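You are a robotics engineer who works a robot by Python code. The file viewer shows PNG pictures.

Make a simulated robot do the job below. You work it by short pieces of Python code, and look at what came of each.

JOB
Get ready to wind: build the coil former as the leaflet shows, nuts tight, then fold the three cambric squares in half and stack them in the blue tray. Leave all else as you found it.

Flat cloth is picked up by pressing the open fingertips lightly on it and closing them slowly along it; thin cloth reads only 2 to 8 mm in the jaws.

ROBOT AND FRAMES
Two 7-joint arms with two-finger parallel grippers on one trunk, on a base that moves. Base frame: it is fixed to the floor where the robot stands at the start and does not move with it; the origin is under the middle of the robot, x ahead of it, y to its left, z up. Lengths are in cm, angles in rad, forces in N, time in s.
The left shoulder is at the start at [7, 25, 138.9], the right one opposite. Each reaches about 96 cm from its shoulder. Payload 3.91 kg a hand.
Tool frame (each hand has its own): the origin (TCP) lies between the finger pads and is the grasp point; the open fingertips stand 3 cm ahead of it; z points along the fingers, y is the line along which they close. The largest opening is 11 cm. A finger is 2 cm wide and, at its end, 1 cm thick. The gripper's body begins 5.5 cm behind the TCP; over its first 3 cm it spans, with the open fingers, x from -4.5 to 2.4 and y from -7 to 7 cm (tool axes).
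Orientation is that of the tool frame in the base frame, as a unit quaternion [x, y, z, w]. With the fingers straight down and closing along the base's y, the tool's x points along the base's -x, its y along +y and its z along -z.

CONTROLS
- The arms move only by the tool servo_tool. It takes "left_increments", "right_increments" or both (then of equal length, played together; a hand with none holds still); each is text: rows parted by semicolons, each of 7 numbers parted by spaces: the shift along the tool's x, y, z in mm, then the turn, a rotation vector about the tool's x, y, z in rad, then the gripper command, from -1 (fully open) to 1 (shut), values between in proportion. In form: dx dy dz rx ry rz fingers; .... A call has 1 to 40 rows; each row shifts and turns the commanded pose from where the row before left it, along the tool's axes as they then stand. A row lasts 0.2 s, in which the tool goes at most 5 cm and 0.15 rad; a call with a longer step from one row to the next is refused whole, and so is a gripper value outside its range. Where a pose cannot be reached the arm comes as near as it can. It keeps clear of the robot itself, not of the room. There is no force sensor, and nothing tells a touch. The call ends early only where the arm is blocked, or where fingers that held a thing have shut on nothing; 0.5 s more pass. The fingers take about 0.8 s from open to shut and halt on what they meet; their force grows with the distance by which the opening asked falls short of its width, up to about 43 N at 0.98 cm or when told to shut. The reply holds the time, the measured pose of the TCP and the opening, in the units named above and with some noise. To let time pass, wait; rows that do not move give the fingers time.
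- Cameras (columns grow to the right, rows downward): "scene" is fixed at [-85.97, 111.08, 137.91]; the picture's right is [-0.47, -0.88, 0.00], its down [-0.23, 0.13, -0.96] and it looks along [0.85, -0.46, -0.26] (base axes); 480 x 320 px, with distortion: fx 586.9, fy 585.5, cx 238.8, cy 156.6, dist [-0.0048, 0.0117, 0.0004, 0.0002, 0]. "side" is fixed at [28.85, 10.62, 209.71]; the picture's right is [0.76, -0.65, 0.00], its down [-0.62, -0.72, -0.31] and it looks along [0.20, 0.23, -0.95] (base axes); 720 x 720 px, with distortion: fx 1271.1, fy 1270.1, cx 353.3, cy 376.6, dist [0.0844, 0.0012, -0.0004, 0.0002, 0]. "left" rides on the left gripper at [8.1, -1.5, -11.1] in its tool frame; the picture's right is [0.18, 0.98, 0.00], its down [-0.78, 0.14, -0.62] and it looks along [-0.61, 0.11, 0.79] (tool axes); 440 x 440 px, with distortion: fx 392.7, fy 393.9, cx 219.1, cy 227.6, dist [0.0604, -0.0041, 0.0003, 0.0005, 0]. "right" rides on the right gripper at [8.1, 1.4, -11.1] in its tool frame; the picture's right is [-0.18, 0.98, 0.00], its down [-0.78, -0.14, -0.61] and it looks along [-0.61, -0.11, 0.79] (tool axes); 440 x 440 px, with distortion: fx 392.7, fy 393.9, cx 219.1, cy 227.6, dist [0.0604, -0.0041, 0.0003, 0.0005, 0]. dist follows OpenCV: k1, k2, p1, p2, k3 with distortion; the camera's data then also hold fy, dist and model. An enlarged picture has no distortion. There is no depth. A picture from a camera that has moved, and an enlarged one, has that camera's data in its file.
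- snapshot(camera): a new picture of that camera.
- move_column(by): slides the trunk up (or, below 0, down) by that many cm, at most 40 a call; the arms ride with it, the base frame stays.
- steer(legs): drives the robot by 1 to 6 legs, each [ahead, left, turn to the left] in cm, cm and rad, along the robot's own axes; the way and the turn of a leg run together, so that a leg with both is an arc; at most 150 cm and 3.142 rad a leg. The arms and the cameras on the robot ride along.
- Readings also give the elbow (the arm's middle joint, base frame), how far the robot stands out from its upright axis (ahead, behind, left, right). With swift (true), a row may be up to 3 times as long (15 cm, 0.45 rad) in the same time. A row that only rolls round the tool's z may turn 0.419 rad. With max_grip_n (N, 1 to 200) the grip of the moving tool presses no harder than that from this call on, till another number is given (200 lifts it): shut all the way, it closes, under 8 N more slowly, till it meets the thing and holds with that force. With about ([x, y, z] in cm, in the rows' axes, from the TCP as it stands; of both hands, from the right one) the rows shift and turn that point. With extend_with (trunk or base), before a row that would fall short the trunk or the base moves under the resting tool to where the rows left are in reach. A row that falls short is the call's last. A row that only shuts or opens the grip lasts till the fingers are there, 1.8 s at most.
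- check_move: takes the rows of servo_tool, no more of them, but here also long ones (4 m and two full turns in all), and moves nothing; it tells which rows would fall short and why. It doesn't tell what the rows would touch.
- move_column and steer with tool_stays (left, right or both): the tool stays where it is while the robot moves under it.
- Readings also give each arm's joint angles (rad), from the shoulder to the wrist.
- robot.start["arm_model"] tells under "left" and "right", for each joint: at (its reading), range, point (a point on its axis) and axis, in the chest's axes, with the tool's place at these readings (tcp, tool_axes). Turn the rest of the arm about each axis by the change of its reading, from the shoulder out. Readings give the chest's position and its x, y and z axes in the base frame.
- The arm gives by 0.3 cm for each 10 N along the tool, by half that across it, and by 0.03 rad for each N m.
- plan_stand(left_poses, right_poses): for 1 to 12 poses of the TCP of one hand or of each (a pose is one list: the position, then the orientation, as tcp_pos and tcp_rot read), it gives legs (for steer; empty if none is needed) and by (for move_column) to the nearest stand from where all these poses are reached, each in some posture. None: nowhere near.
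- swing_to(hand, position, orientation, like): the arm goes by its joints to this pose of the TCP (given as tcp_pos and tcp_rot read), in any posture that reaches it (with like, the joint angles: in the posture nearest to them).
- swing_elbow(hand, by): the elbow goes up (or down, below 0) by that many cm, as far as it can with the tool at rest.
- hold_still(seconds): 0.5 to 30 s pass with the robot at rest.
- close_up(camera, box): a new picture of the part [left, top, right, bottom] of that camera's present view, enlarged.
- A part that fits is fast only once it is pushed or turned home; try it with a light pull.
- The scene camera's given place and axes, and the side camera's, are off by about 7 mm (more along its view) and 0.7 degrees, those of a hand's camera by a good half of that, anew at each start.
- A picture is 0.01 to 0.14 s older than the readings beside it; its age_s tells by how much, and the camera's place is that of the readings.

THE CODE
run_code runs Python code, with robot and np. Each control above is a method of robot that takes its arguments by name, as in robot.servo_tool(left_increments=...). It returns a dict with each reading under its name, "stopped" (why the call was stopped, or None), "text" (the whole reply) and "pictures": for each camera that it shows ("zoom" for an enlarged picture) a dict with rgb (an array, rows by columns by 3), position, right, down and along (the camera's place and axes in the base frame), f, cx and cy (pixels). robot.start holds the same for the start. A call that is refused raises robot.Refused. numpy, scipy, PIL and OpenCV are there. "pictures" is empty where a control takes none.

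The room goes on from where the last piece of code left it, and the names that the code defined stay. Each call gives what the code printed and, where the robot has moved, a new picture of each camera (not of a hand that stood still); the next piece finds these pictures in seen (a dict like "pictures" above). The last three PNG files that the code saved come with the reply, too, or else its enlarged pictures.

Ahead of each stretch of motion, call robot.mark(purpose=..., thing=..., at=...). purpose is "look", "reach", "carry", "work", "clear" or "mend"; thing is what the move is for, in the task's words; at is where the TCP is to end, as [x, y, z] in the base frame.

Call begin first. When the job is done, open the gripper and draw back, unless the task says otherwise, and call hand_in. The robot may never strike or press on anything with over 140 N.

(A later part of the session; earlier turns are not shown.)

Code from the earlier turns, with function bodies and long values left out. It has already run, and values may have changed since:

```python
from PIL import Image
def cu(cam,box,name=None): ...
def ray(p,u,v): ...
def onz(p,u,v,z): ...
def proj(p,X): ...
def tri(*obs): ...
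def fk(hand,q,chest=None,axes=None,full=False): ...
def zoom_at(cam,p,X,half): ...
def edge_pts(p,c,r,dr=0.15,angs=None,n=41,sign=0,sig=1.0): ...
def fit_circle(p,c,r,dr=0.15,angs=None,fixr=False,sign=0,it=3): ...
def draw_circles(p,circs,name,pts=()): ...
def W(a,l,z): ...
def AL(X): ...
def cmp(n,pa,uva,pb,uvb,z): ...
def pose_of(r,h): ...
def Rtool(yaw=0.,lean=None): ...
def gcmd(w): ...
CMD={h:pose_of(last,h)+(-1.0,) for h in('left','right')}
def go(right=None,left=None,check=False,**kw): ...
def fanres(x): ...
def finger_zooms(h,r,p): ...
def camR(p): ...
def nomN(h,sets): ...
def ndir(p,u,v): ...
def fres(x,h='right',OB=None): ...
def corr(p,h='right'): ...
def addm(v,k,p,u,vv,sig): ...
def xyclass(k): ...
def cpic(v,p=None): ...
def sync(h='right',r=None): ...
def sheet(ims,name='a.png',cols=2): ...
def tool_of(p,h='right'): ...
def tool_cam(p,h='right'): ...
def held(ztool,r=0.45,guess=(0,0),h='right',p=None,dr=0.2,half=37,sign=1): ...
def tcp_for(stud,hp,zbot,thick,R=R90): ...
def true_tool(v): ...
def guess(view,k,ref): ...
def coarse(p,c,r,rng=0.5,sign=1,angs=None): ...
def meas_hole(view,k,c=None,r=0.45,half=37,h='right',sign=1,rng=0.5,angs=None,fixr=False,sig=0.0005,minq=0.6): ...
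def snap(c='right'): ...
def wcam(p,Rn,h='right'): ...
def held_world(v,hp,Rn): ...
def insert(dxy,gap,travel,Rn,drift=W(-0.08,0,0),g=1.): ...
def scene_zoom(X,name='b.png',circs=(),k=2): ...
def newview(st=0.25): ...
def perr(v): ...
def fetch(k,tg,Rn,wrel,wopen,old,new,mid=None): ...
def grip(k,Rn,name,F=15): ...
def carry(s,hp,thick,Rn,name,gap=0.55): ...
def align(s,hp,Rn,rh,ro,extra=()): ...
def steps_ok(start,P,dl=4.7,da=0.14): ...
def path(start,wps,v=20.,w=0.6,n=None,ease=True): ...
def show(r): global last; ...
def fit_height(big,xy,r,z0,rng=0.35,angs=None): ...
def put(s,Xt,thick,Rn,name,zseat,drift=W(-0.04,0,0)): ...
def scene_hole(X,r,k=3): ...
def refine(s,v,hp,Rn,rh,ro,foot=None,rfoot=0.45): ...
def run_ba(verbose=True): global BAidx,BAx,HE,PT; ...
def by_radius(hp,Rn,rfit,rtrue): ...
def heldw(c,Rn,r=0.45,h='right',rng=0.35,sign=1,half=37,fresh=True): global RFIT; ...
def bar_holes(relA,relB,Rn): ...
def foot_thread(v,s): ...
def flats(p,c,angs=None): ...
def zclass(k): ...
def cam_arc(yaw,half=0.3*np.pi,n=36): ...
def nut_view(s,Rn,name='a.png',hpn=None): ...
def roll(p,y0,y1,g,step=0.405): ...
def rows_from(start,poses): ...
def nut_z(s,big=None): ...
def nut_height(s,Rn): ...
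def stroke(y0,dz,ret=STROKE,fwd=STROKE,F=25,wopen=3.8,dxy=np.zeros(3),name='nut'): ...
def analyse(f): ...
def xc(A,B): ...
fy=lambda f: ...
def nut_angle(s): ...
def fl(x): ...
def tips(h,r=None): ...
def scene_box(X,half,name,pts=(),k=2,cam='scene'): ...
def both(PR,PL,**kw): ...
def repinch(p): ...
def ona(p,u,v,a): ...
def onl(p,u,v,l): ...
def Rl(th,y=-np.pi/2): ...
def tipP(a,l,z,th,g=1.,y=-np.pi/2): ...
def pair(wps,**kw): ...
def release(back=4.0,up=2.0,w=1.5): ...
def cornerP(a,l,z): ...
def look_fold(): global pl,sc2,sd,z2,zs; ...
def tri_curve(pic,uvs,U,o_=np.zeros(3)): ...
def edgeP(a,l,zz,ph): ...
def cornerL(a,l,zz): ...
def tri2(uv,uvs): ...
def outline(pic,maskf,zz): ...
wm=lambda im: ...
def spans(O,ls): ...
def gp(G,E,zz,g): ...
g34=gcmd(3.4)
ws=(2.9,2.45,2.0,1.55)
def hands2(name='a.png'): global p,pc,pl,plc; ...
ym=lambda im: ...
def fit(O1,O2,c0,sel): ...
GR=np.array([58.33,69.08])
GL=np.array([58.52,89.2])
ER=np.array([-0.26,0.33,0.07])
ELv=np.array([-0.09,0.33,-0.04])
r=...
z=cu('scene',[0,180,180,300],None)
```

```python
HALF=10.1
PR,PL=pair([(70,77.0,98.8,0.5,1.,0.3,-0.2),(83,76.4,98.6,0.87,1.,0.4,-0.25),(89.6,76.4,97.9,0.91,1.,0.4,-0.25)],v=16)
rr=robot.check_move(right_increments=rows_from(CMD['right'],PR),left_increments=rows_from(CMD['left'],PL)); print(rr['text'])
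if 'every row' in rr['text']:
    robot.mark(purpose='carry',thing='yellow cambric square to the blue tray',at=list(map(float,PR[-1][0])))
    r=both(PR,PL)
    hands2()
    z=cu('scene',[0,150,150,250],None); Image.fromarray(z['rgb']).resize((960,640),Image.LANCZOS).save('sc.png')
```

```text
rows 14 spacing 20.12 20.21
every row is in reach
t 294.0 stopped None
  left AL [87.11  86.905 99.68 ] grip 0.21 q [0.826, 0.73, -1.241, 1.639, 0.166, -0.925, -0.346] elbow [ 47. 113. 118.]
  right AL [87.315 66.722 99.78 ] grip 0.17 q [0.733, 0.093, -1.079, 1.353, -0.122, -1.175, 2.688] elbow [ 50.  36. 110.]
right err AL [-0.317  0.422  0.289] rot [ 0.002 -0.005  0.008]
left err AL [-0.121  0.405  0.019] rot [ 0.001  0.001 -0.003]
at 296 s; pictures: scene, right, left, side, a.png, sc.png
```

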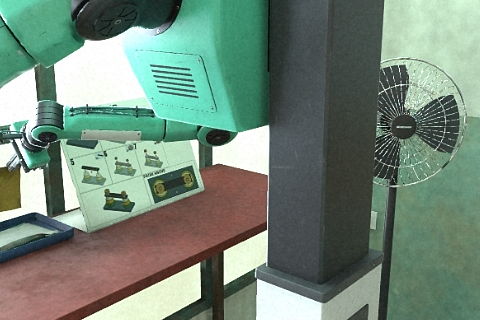

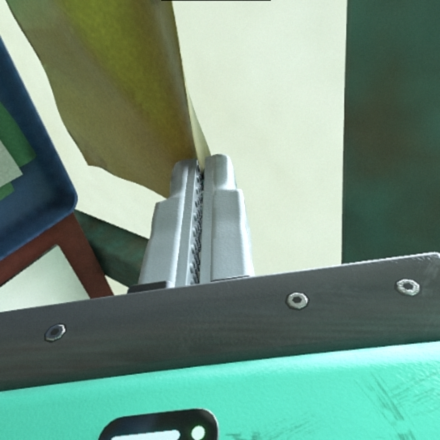

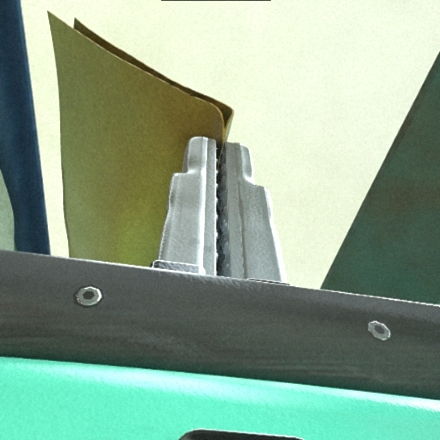

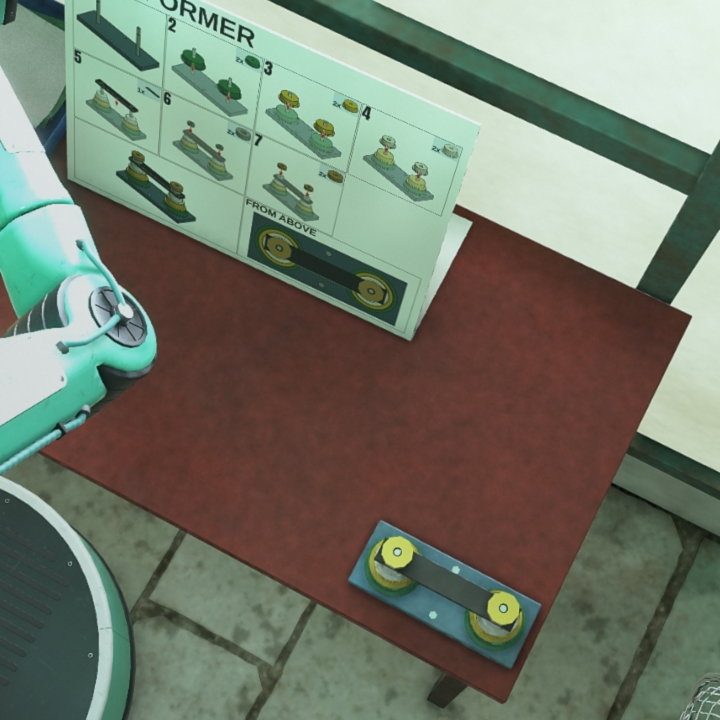

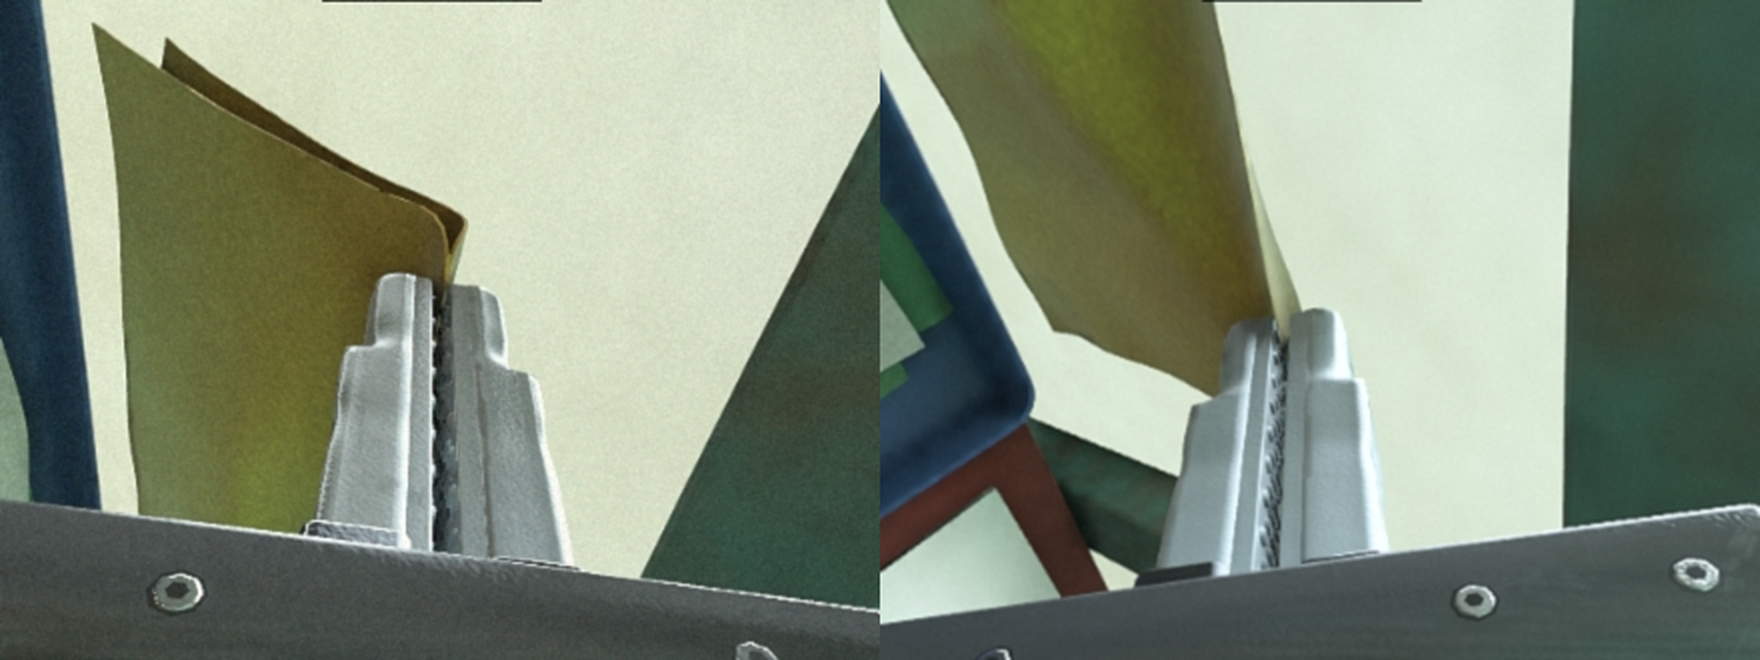

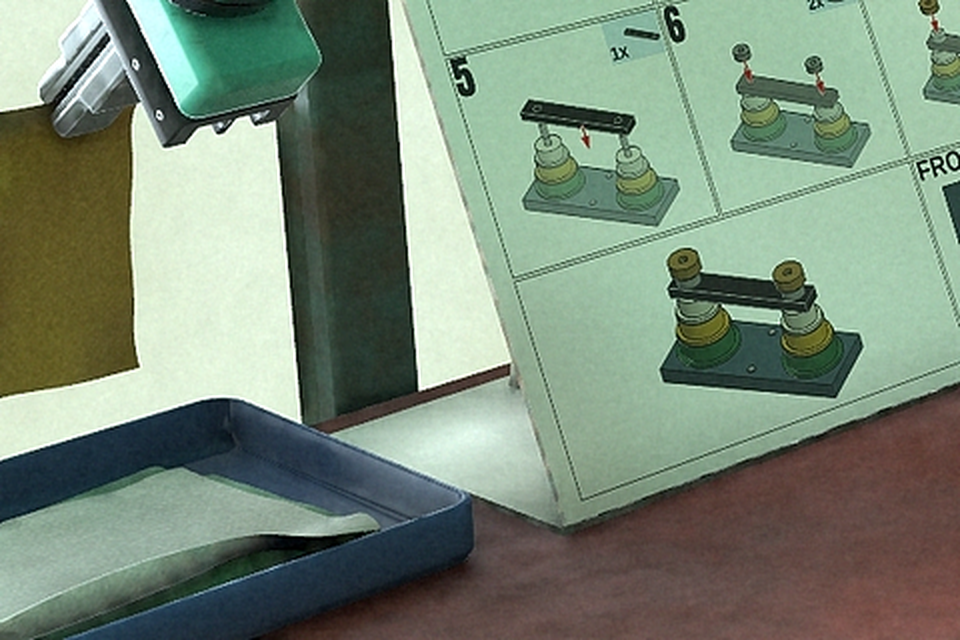

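```python
PR,PL=pair([(90.3,76.4,96.8,0.92,1.,0.4,-0.25),(90.1,76.4,95.3,0.92,1.,0.4,-0.25),(84.6,76.4,90.1,0.8,1.,0.4,-0.25),(79.5,76.4,86.5,0.66,1.,0.4,-0.2),(77.0,76.4,85.45,0.61,1.,0.4,-0.15)],v=9)
rr=robot.check_move(right_increments=rows_from(CMD['right'],PR),left_increments=rows_from(CMD['left'],PL)); print(rr['text'])
if 'every row' in rr['text']:
    robot.mark(purpose='carry',thing='yellow cambric square: lay it on the white one in the blue tray',at=list(map(float,PR[-1][0])))
    r=both(PR,PL)
    hands2()
    z=cu('scene',[0,190,105,260],None); Image.fromarray(z['rgb']).resize((960,640),Image.LANCZOS).save('sc.png')
```

```text
rows 14 spacing 20.2 20.21
every row is in reach
t 298.9 stopped None
  left AL [75.274 86.837 87.77 ] grip 0.17 q [0.684, 0.766, -1.332, 1.696, 0.284, -0.984, -0.332] elbow [ 43. 115. 116.]
  right AL [75.428 66.772 88.   ] grip 0.17 q [0.501, 0.096, -1.052, 1.419, -0.054, -1.272, 2.635] elbow [ 43.  36. 104.]
right err AL [-0.253  0.472  0.241] rot [ 0.002 -0.005  0.003]
left err AL [-0.007  0.337 -0.059] rot [0.001 0.003 0.004]
at 299 s; pictures: scene, right, left, side, a.png, sc.png
```

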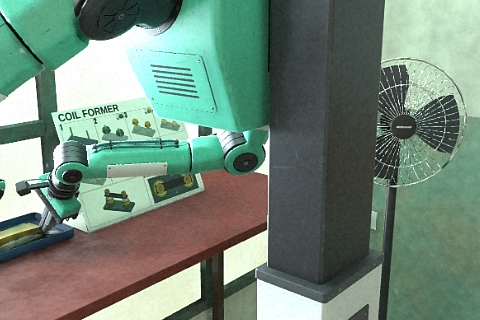

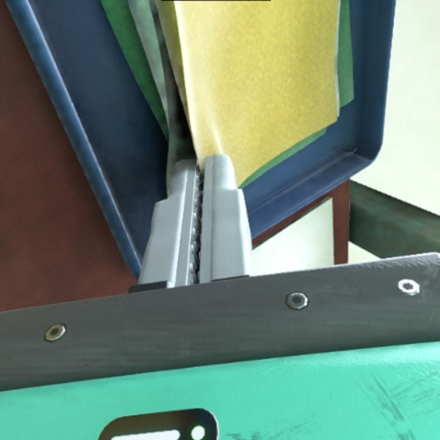

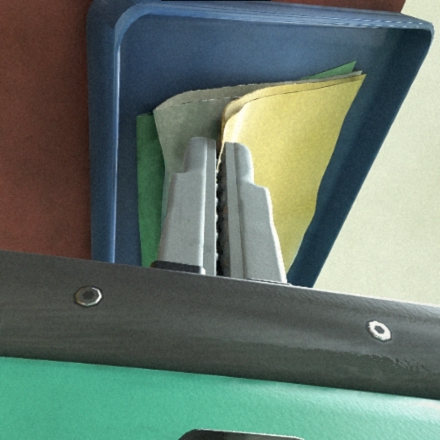

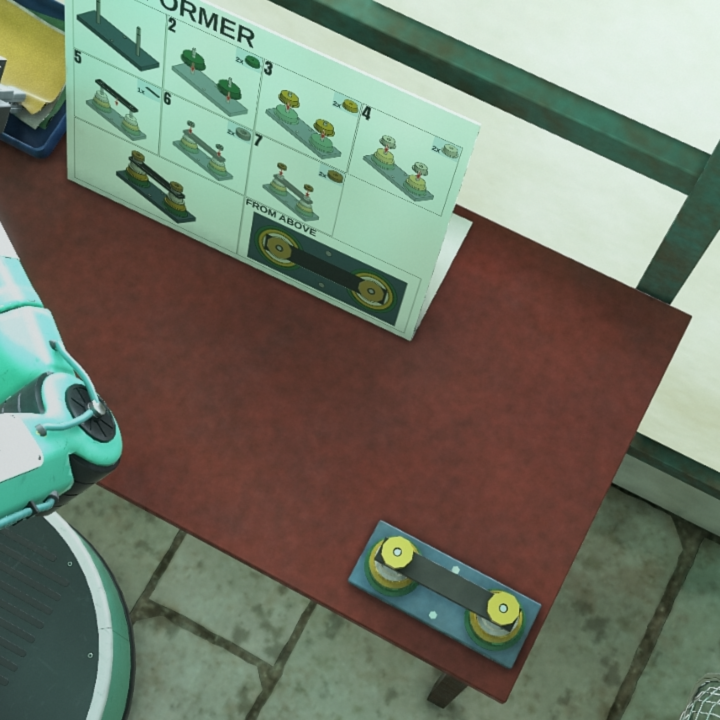

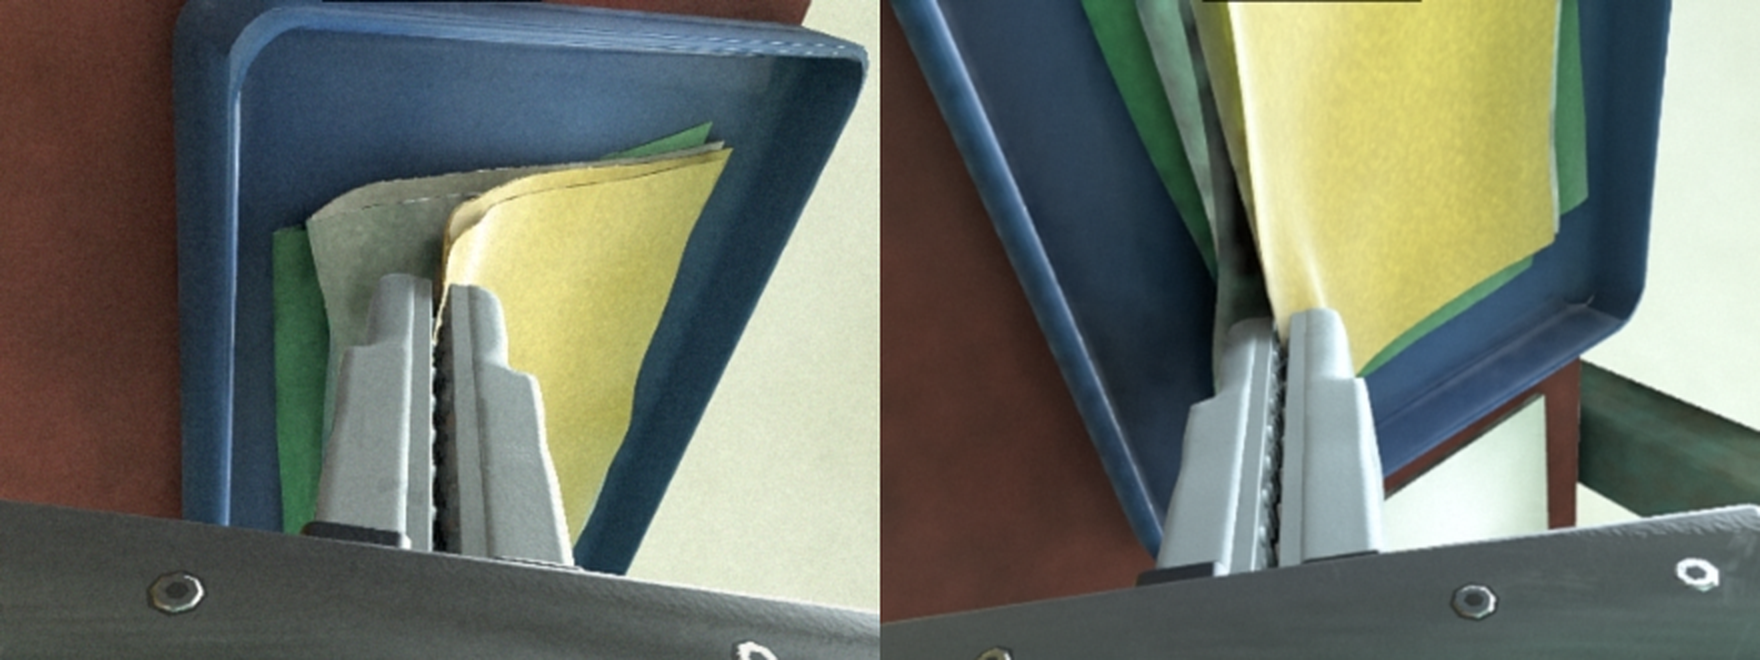

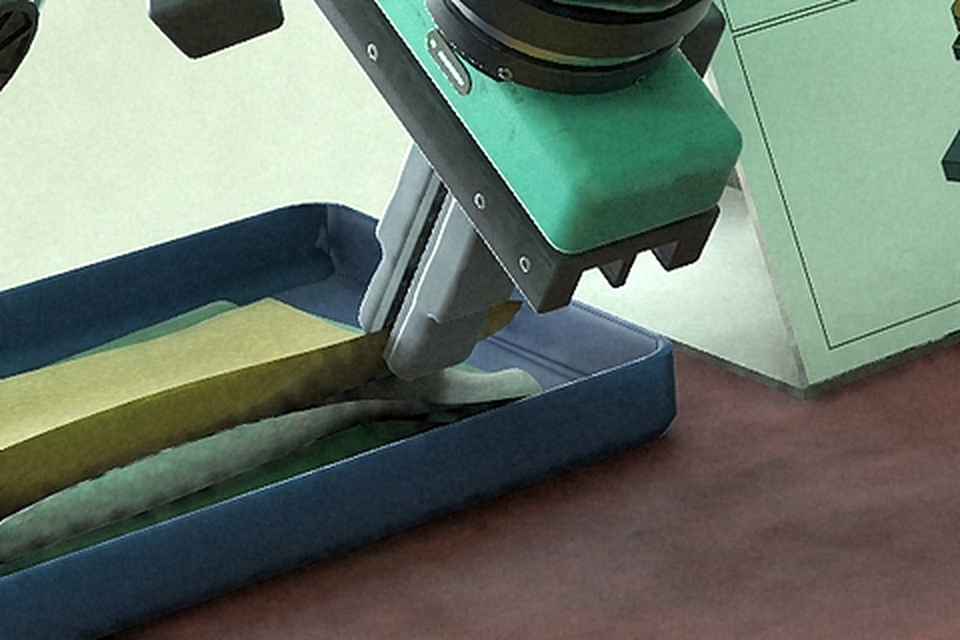

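```python
PR,PL=release()
robot.mark(purpose='clear',thing='yellow cambric square',at=list(map(float,PR[-1][0])))
r=go(right=PR,left=PL)
hands2()
z=cu('scene',[0,190,105,260],None); Image.fromarray(z['rgb']).resize((960,640),Image.LANCZOS).save('sc.png')
```

```text
t 300.6 stopped None
  left AL [72.906 86.861 93.07 ] grip 1.5 q [0.703, 0.843, -1.307, 1.878, 0.323, -1.098, -0.328] elbow [ 42. 117. 118.]
  right AL [73.04  66.717 93.23 ] grip 1.5 q [0.496, 0.122, -1.044, 1.6, -0.04, -1.428, 2.618] elbow [ 43.  35. 104.]
right err AL [-0.35   0.417  0.192] rot [-0.    -0.002  0.002]
left err AL [-0.084  0.361 -0.038] rot [-0.     0.002  0.003]
at 301 s; pictures: scene, right, left, side, a.png, sc.png
```

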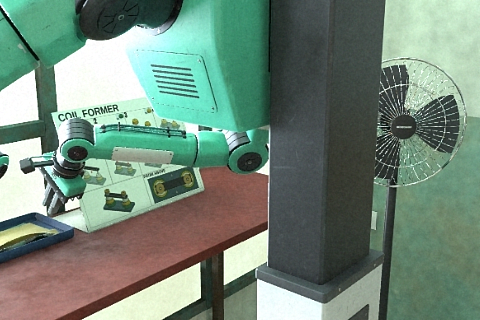

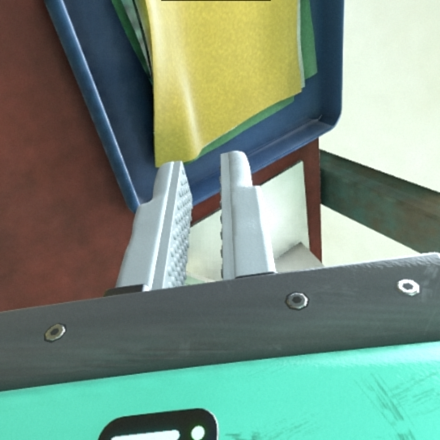

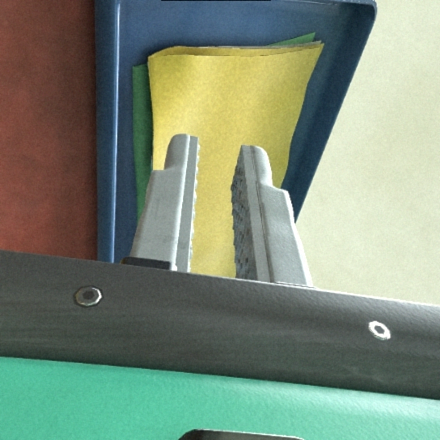

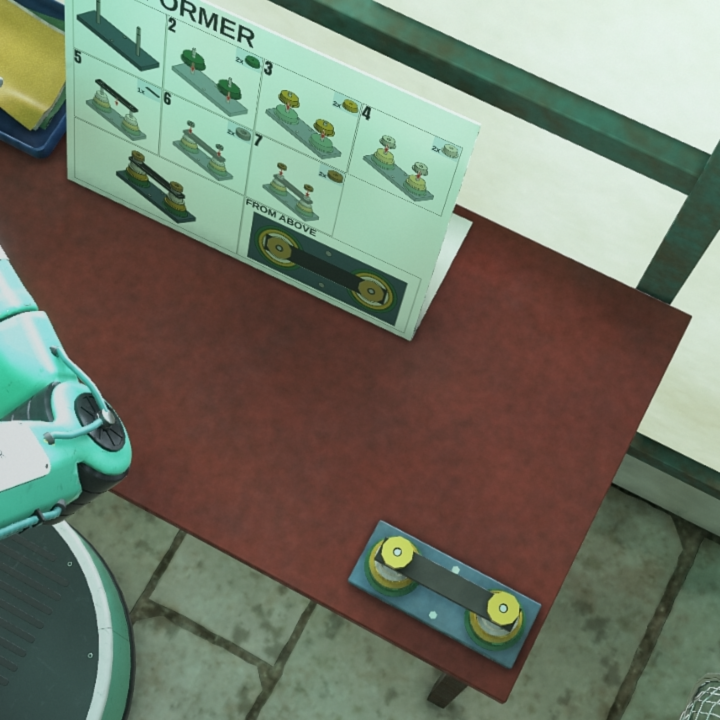

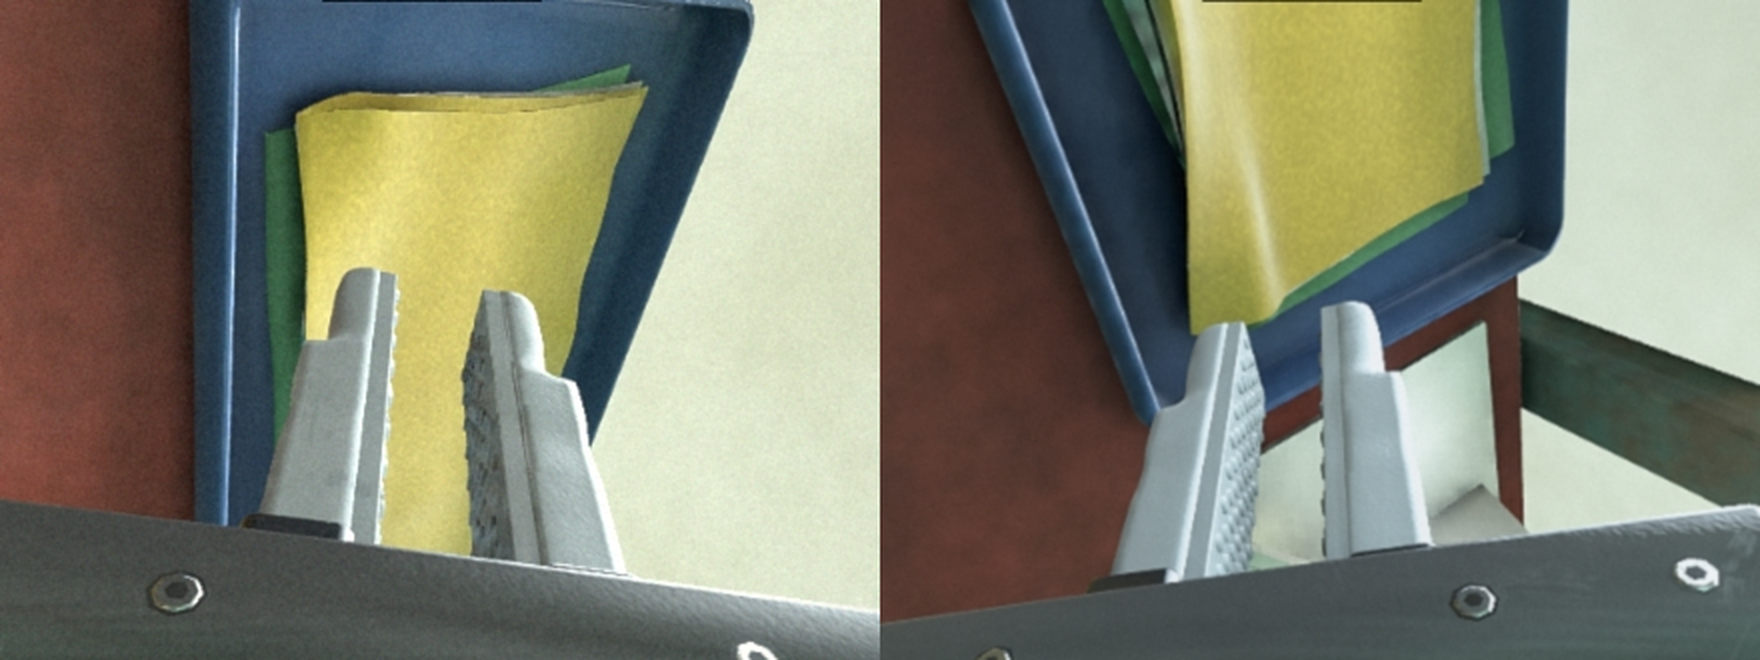

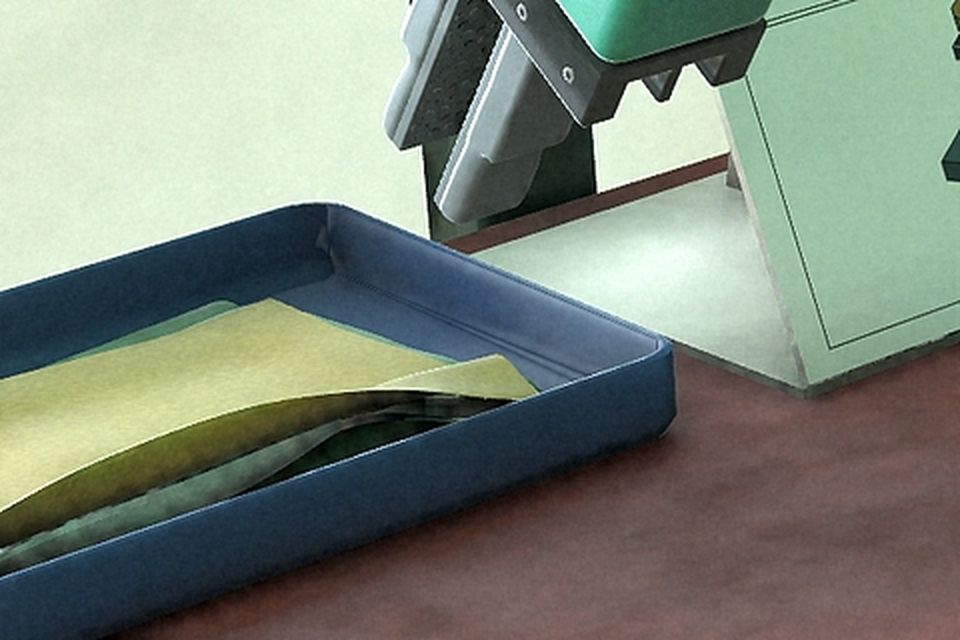

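```python
TR=(W(56,65,103),Rl(0.45),-1.); TL=(W(56,87.5,103),Rl(0.45),-1.)
PR=path(CMD['right'],[TR],v=20); PL=path(CMD['left'],[TL],v=20,n=len(PR))
rr=robot.check_move(right_increments=rows_from(CMD['right'],PR),left_increments=rows_from(CMD['left'],PL)); print(rr['text'])
if 'every row' in rr['text']:
    robot.mark(purpose='clear',thing='stacked cambric squares',at=list(map(float,TR[0])))
    r=both(PR,PL,max_grip_n=200)
    hands2()
    z=cu('side',[335,505,555,680],'s.png')
    z=cu('scene',[0,190,105,260],None); Image.fromarray(z['rgb']).resize((960,640),Image.LANCZOS).save('sc.png')
```

```text
every row is in reach
t 302.5 stopped None
  left AL [ 55.891  87.865 102.98 ] grip 10.99 q [0.658, 1.094, -1.295, 2.438, 0.449, -1.412, -0.211] elbow [ 36. 123. 123.]
  right AL [ 55.659  65.22  103.11 ] grip 10.99 q [0.34, 0.141, -1.077, 2.147, -0.035, -1.955, 2.632] elbow [ 37.  34. 102.]
right err AL [-0.341  0.22   0.11 ] rot [ 0.008 -0.005  0.008]
left err AL [-0.109  0.365 -0.02 ] rot [ 0.    -0.003  0.001]
at 303 s; pictures: scene, right, left, side, a.png, s.png, sc.png
```

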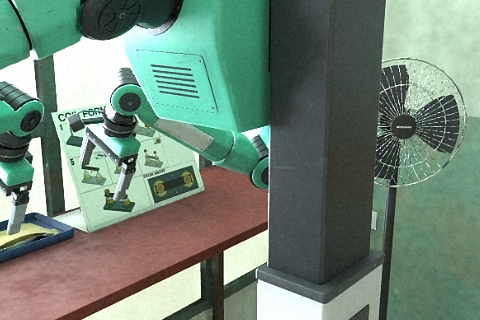

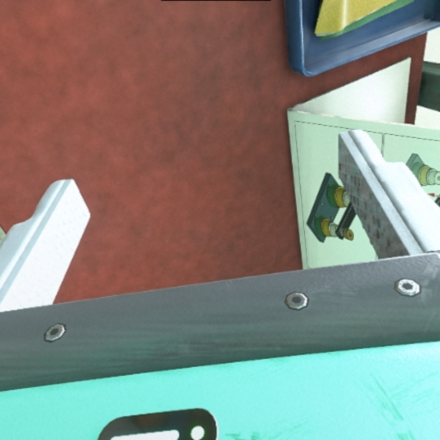

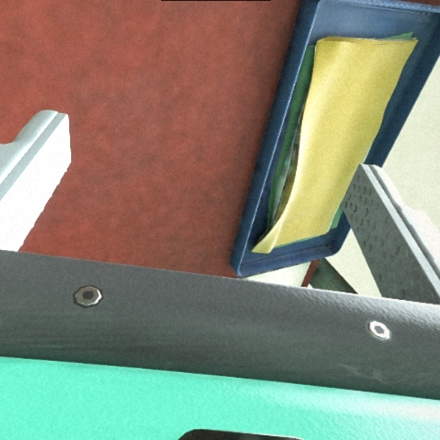

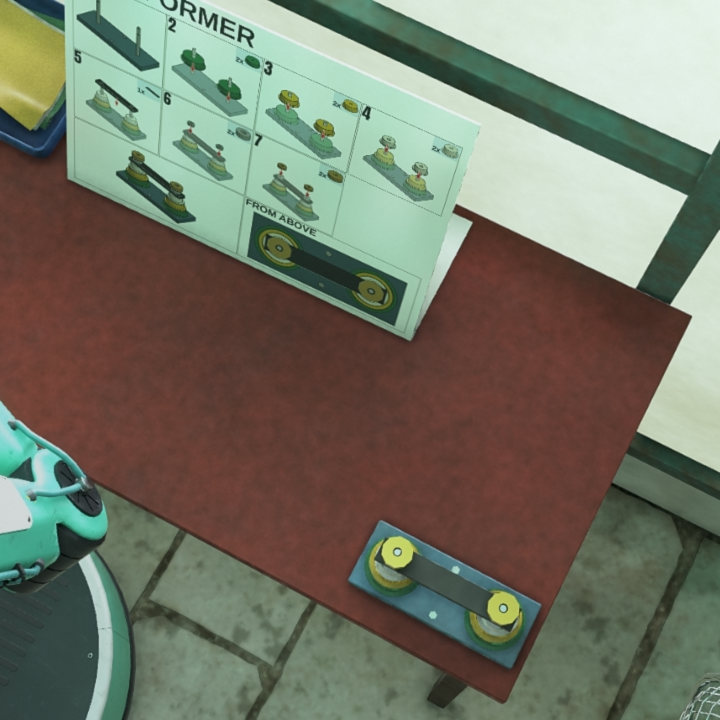

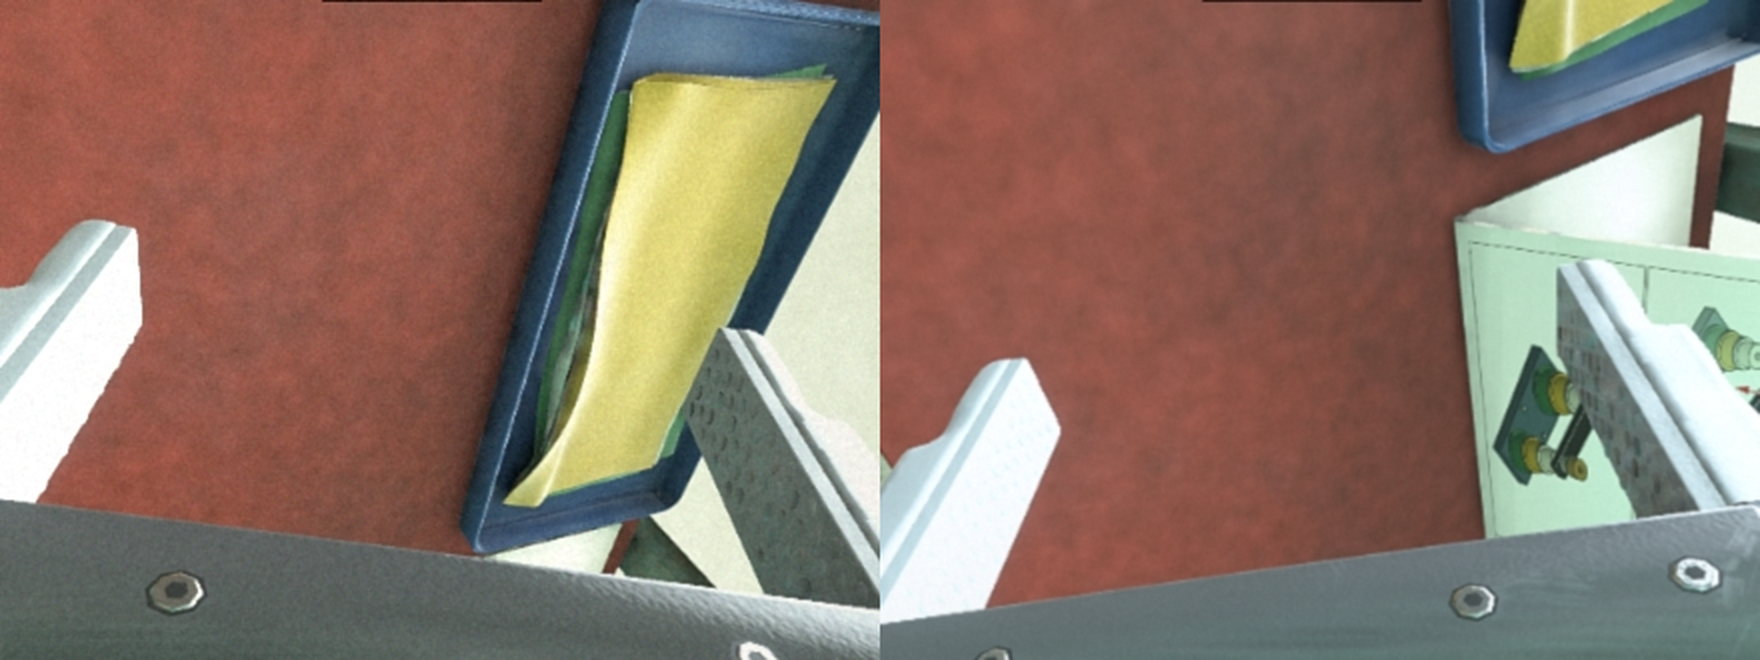

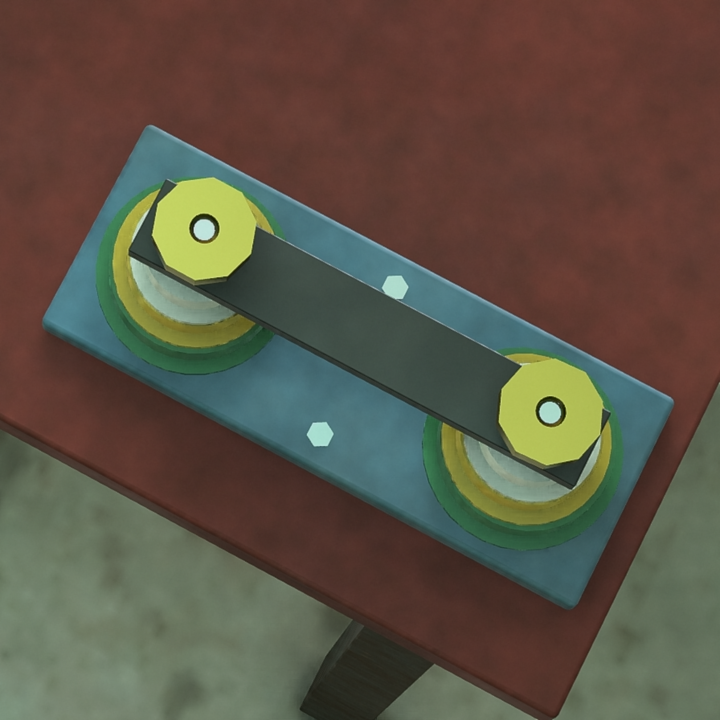

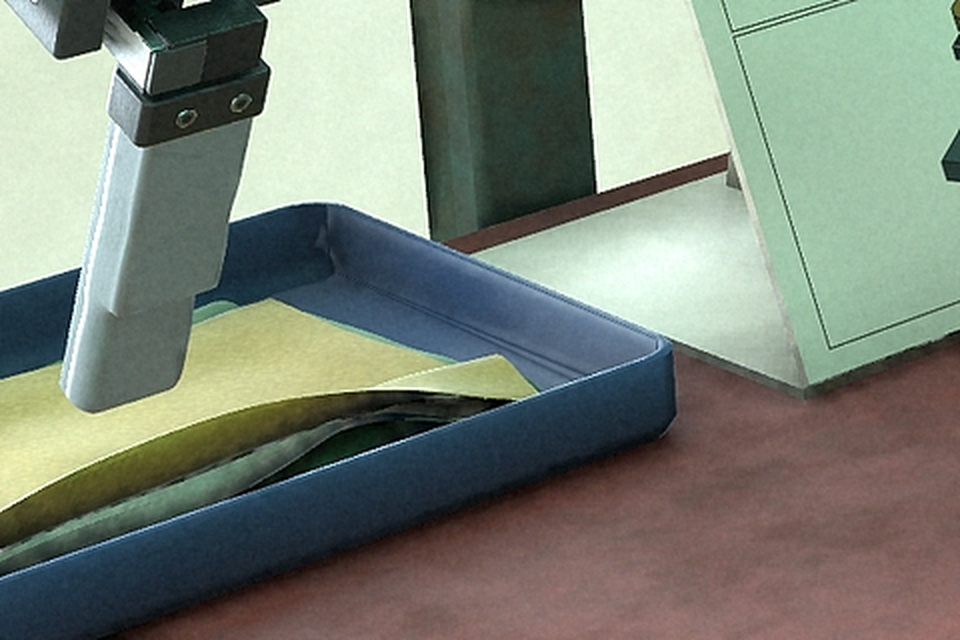

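Request:
hand_in()

```text
Handed in.
```

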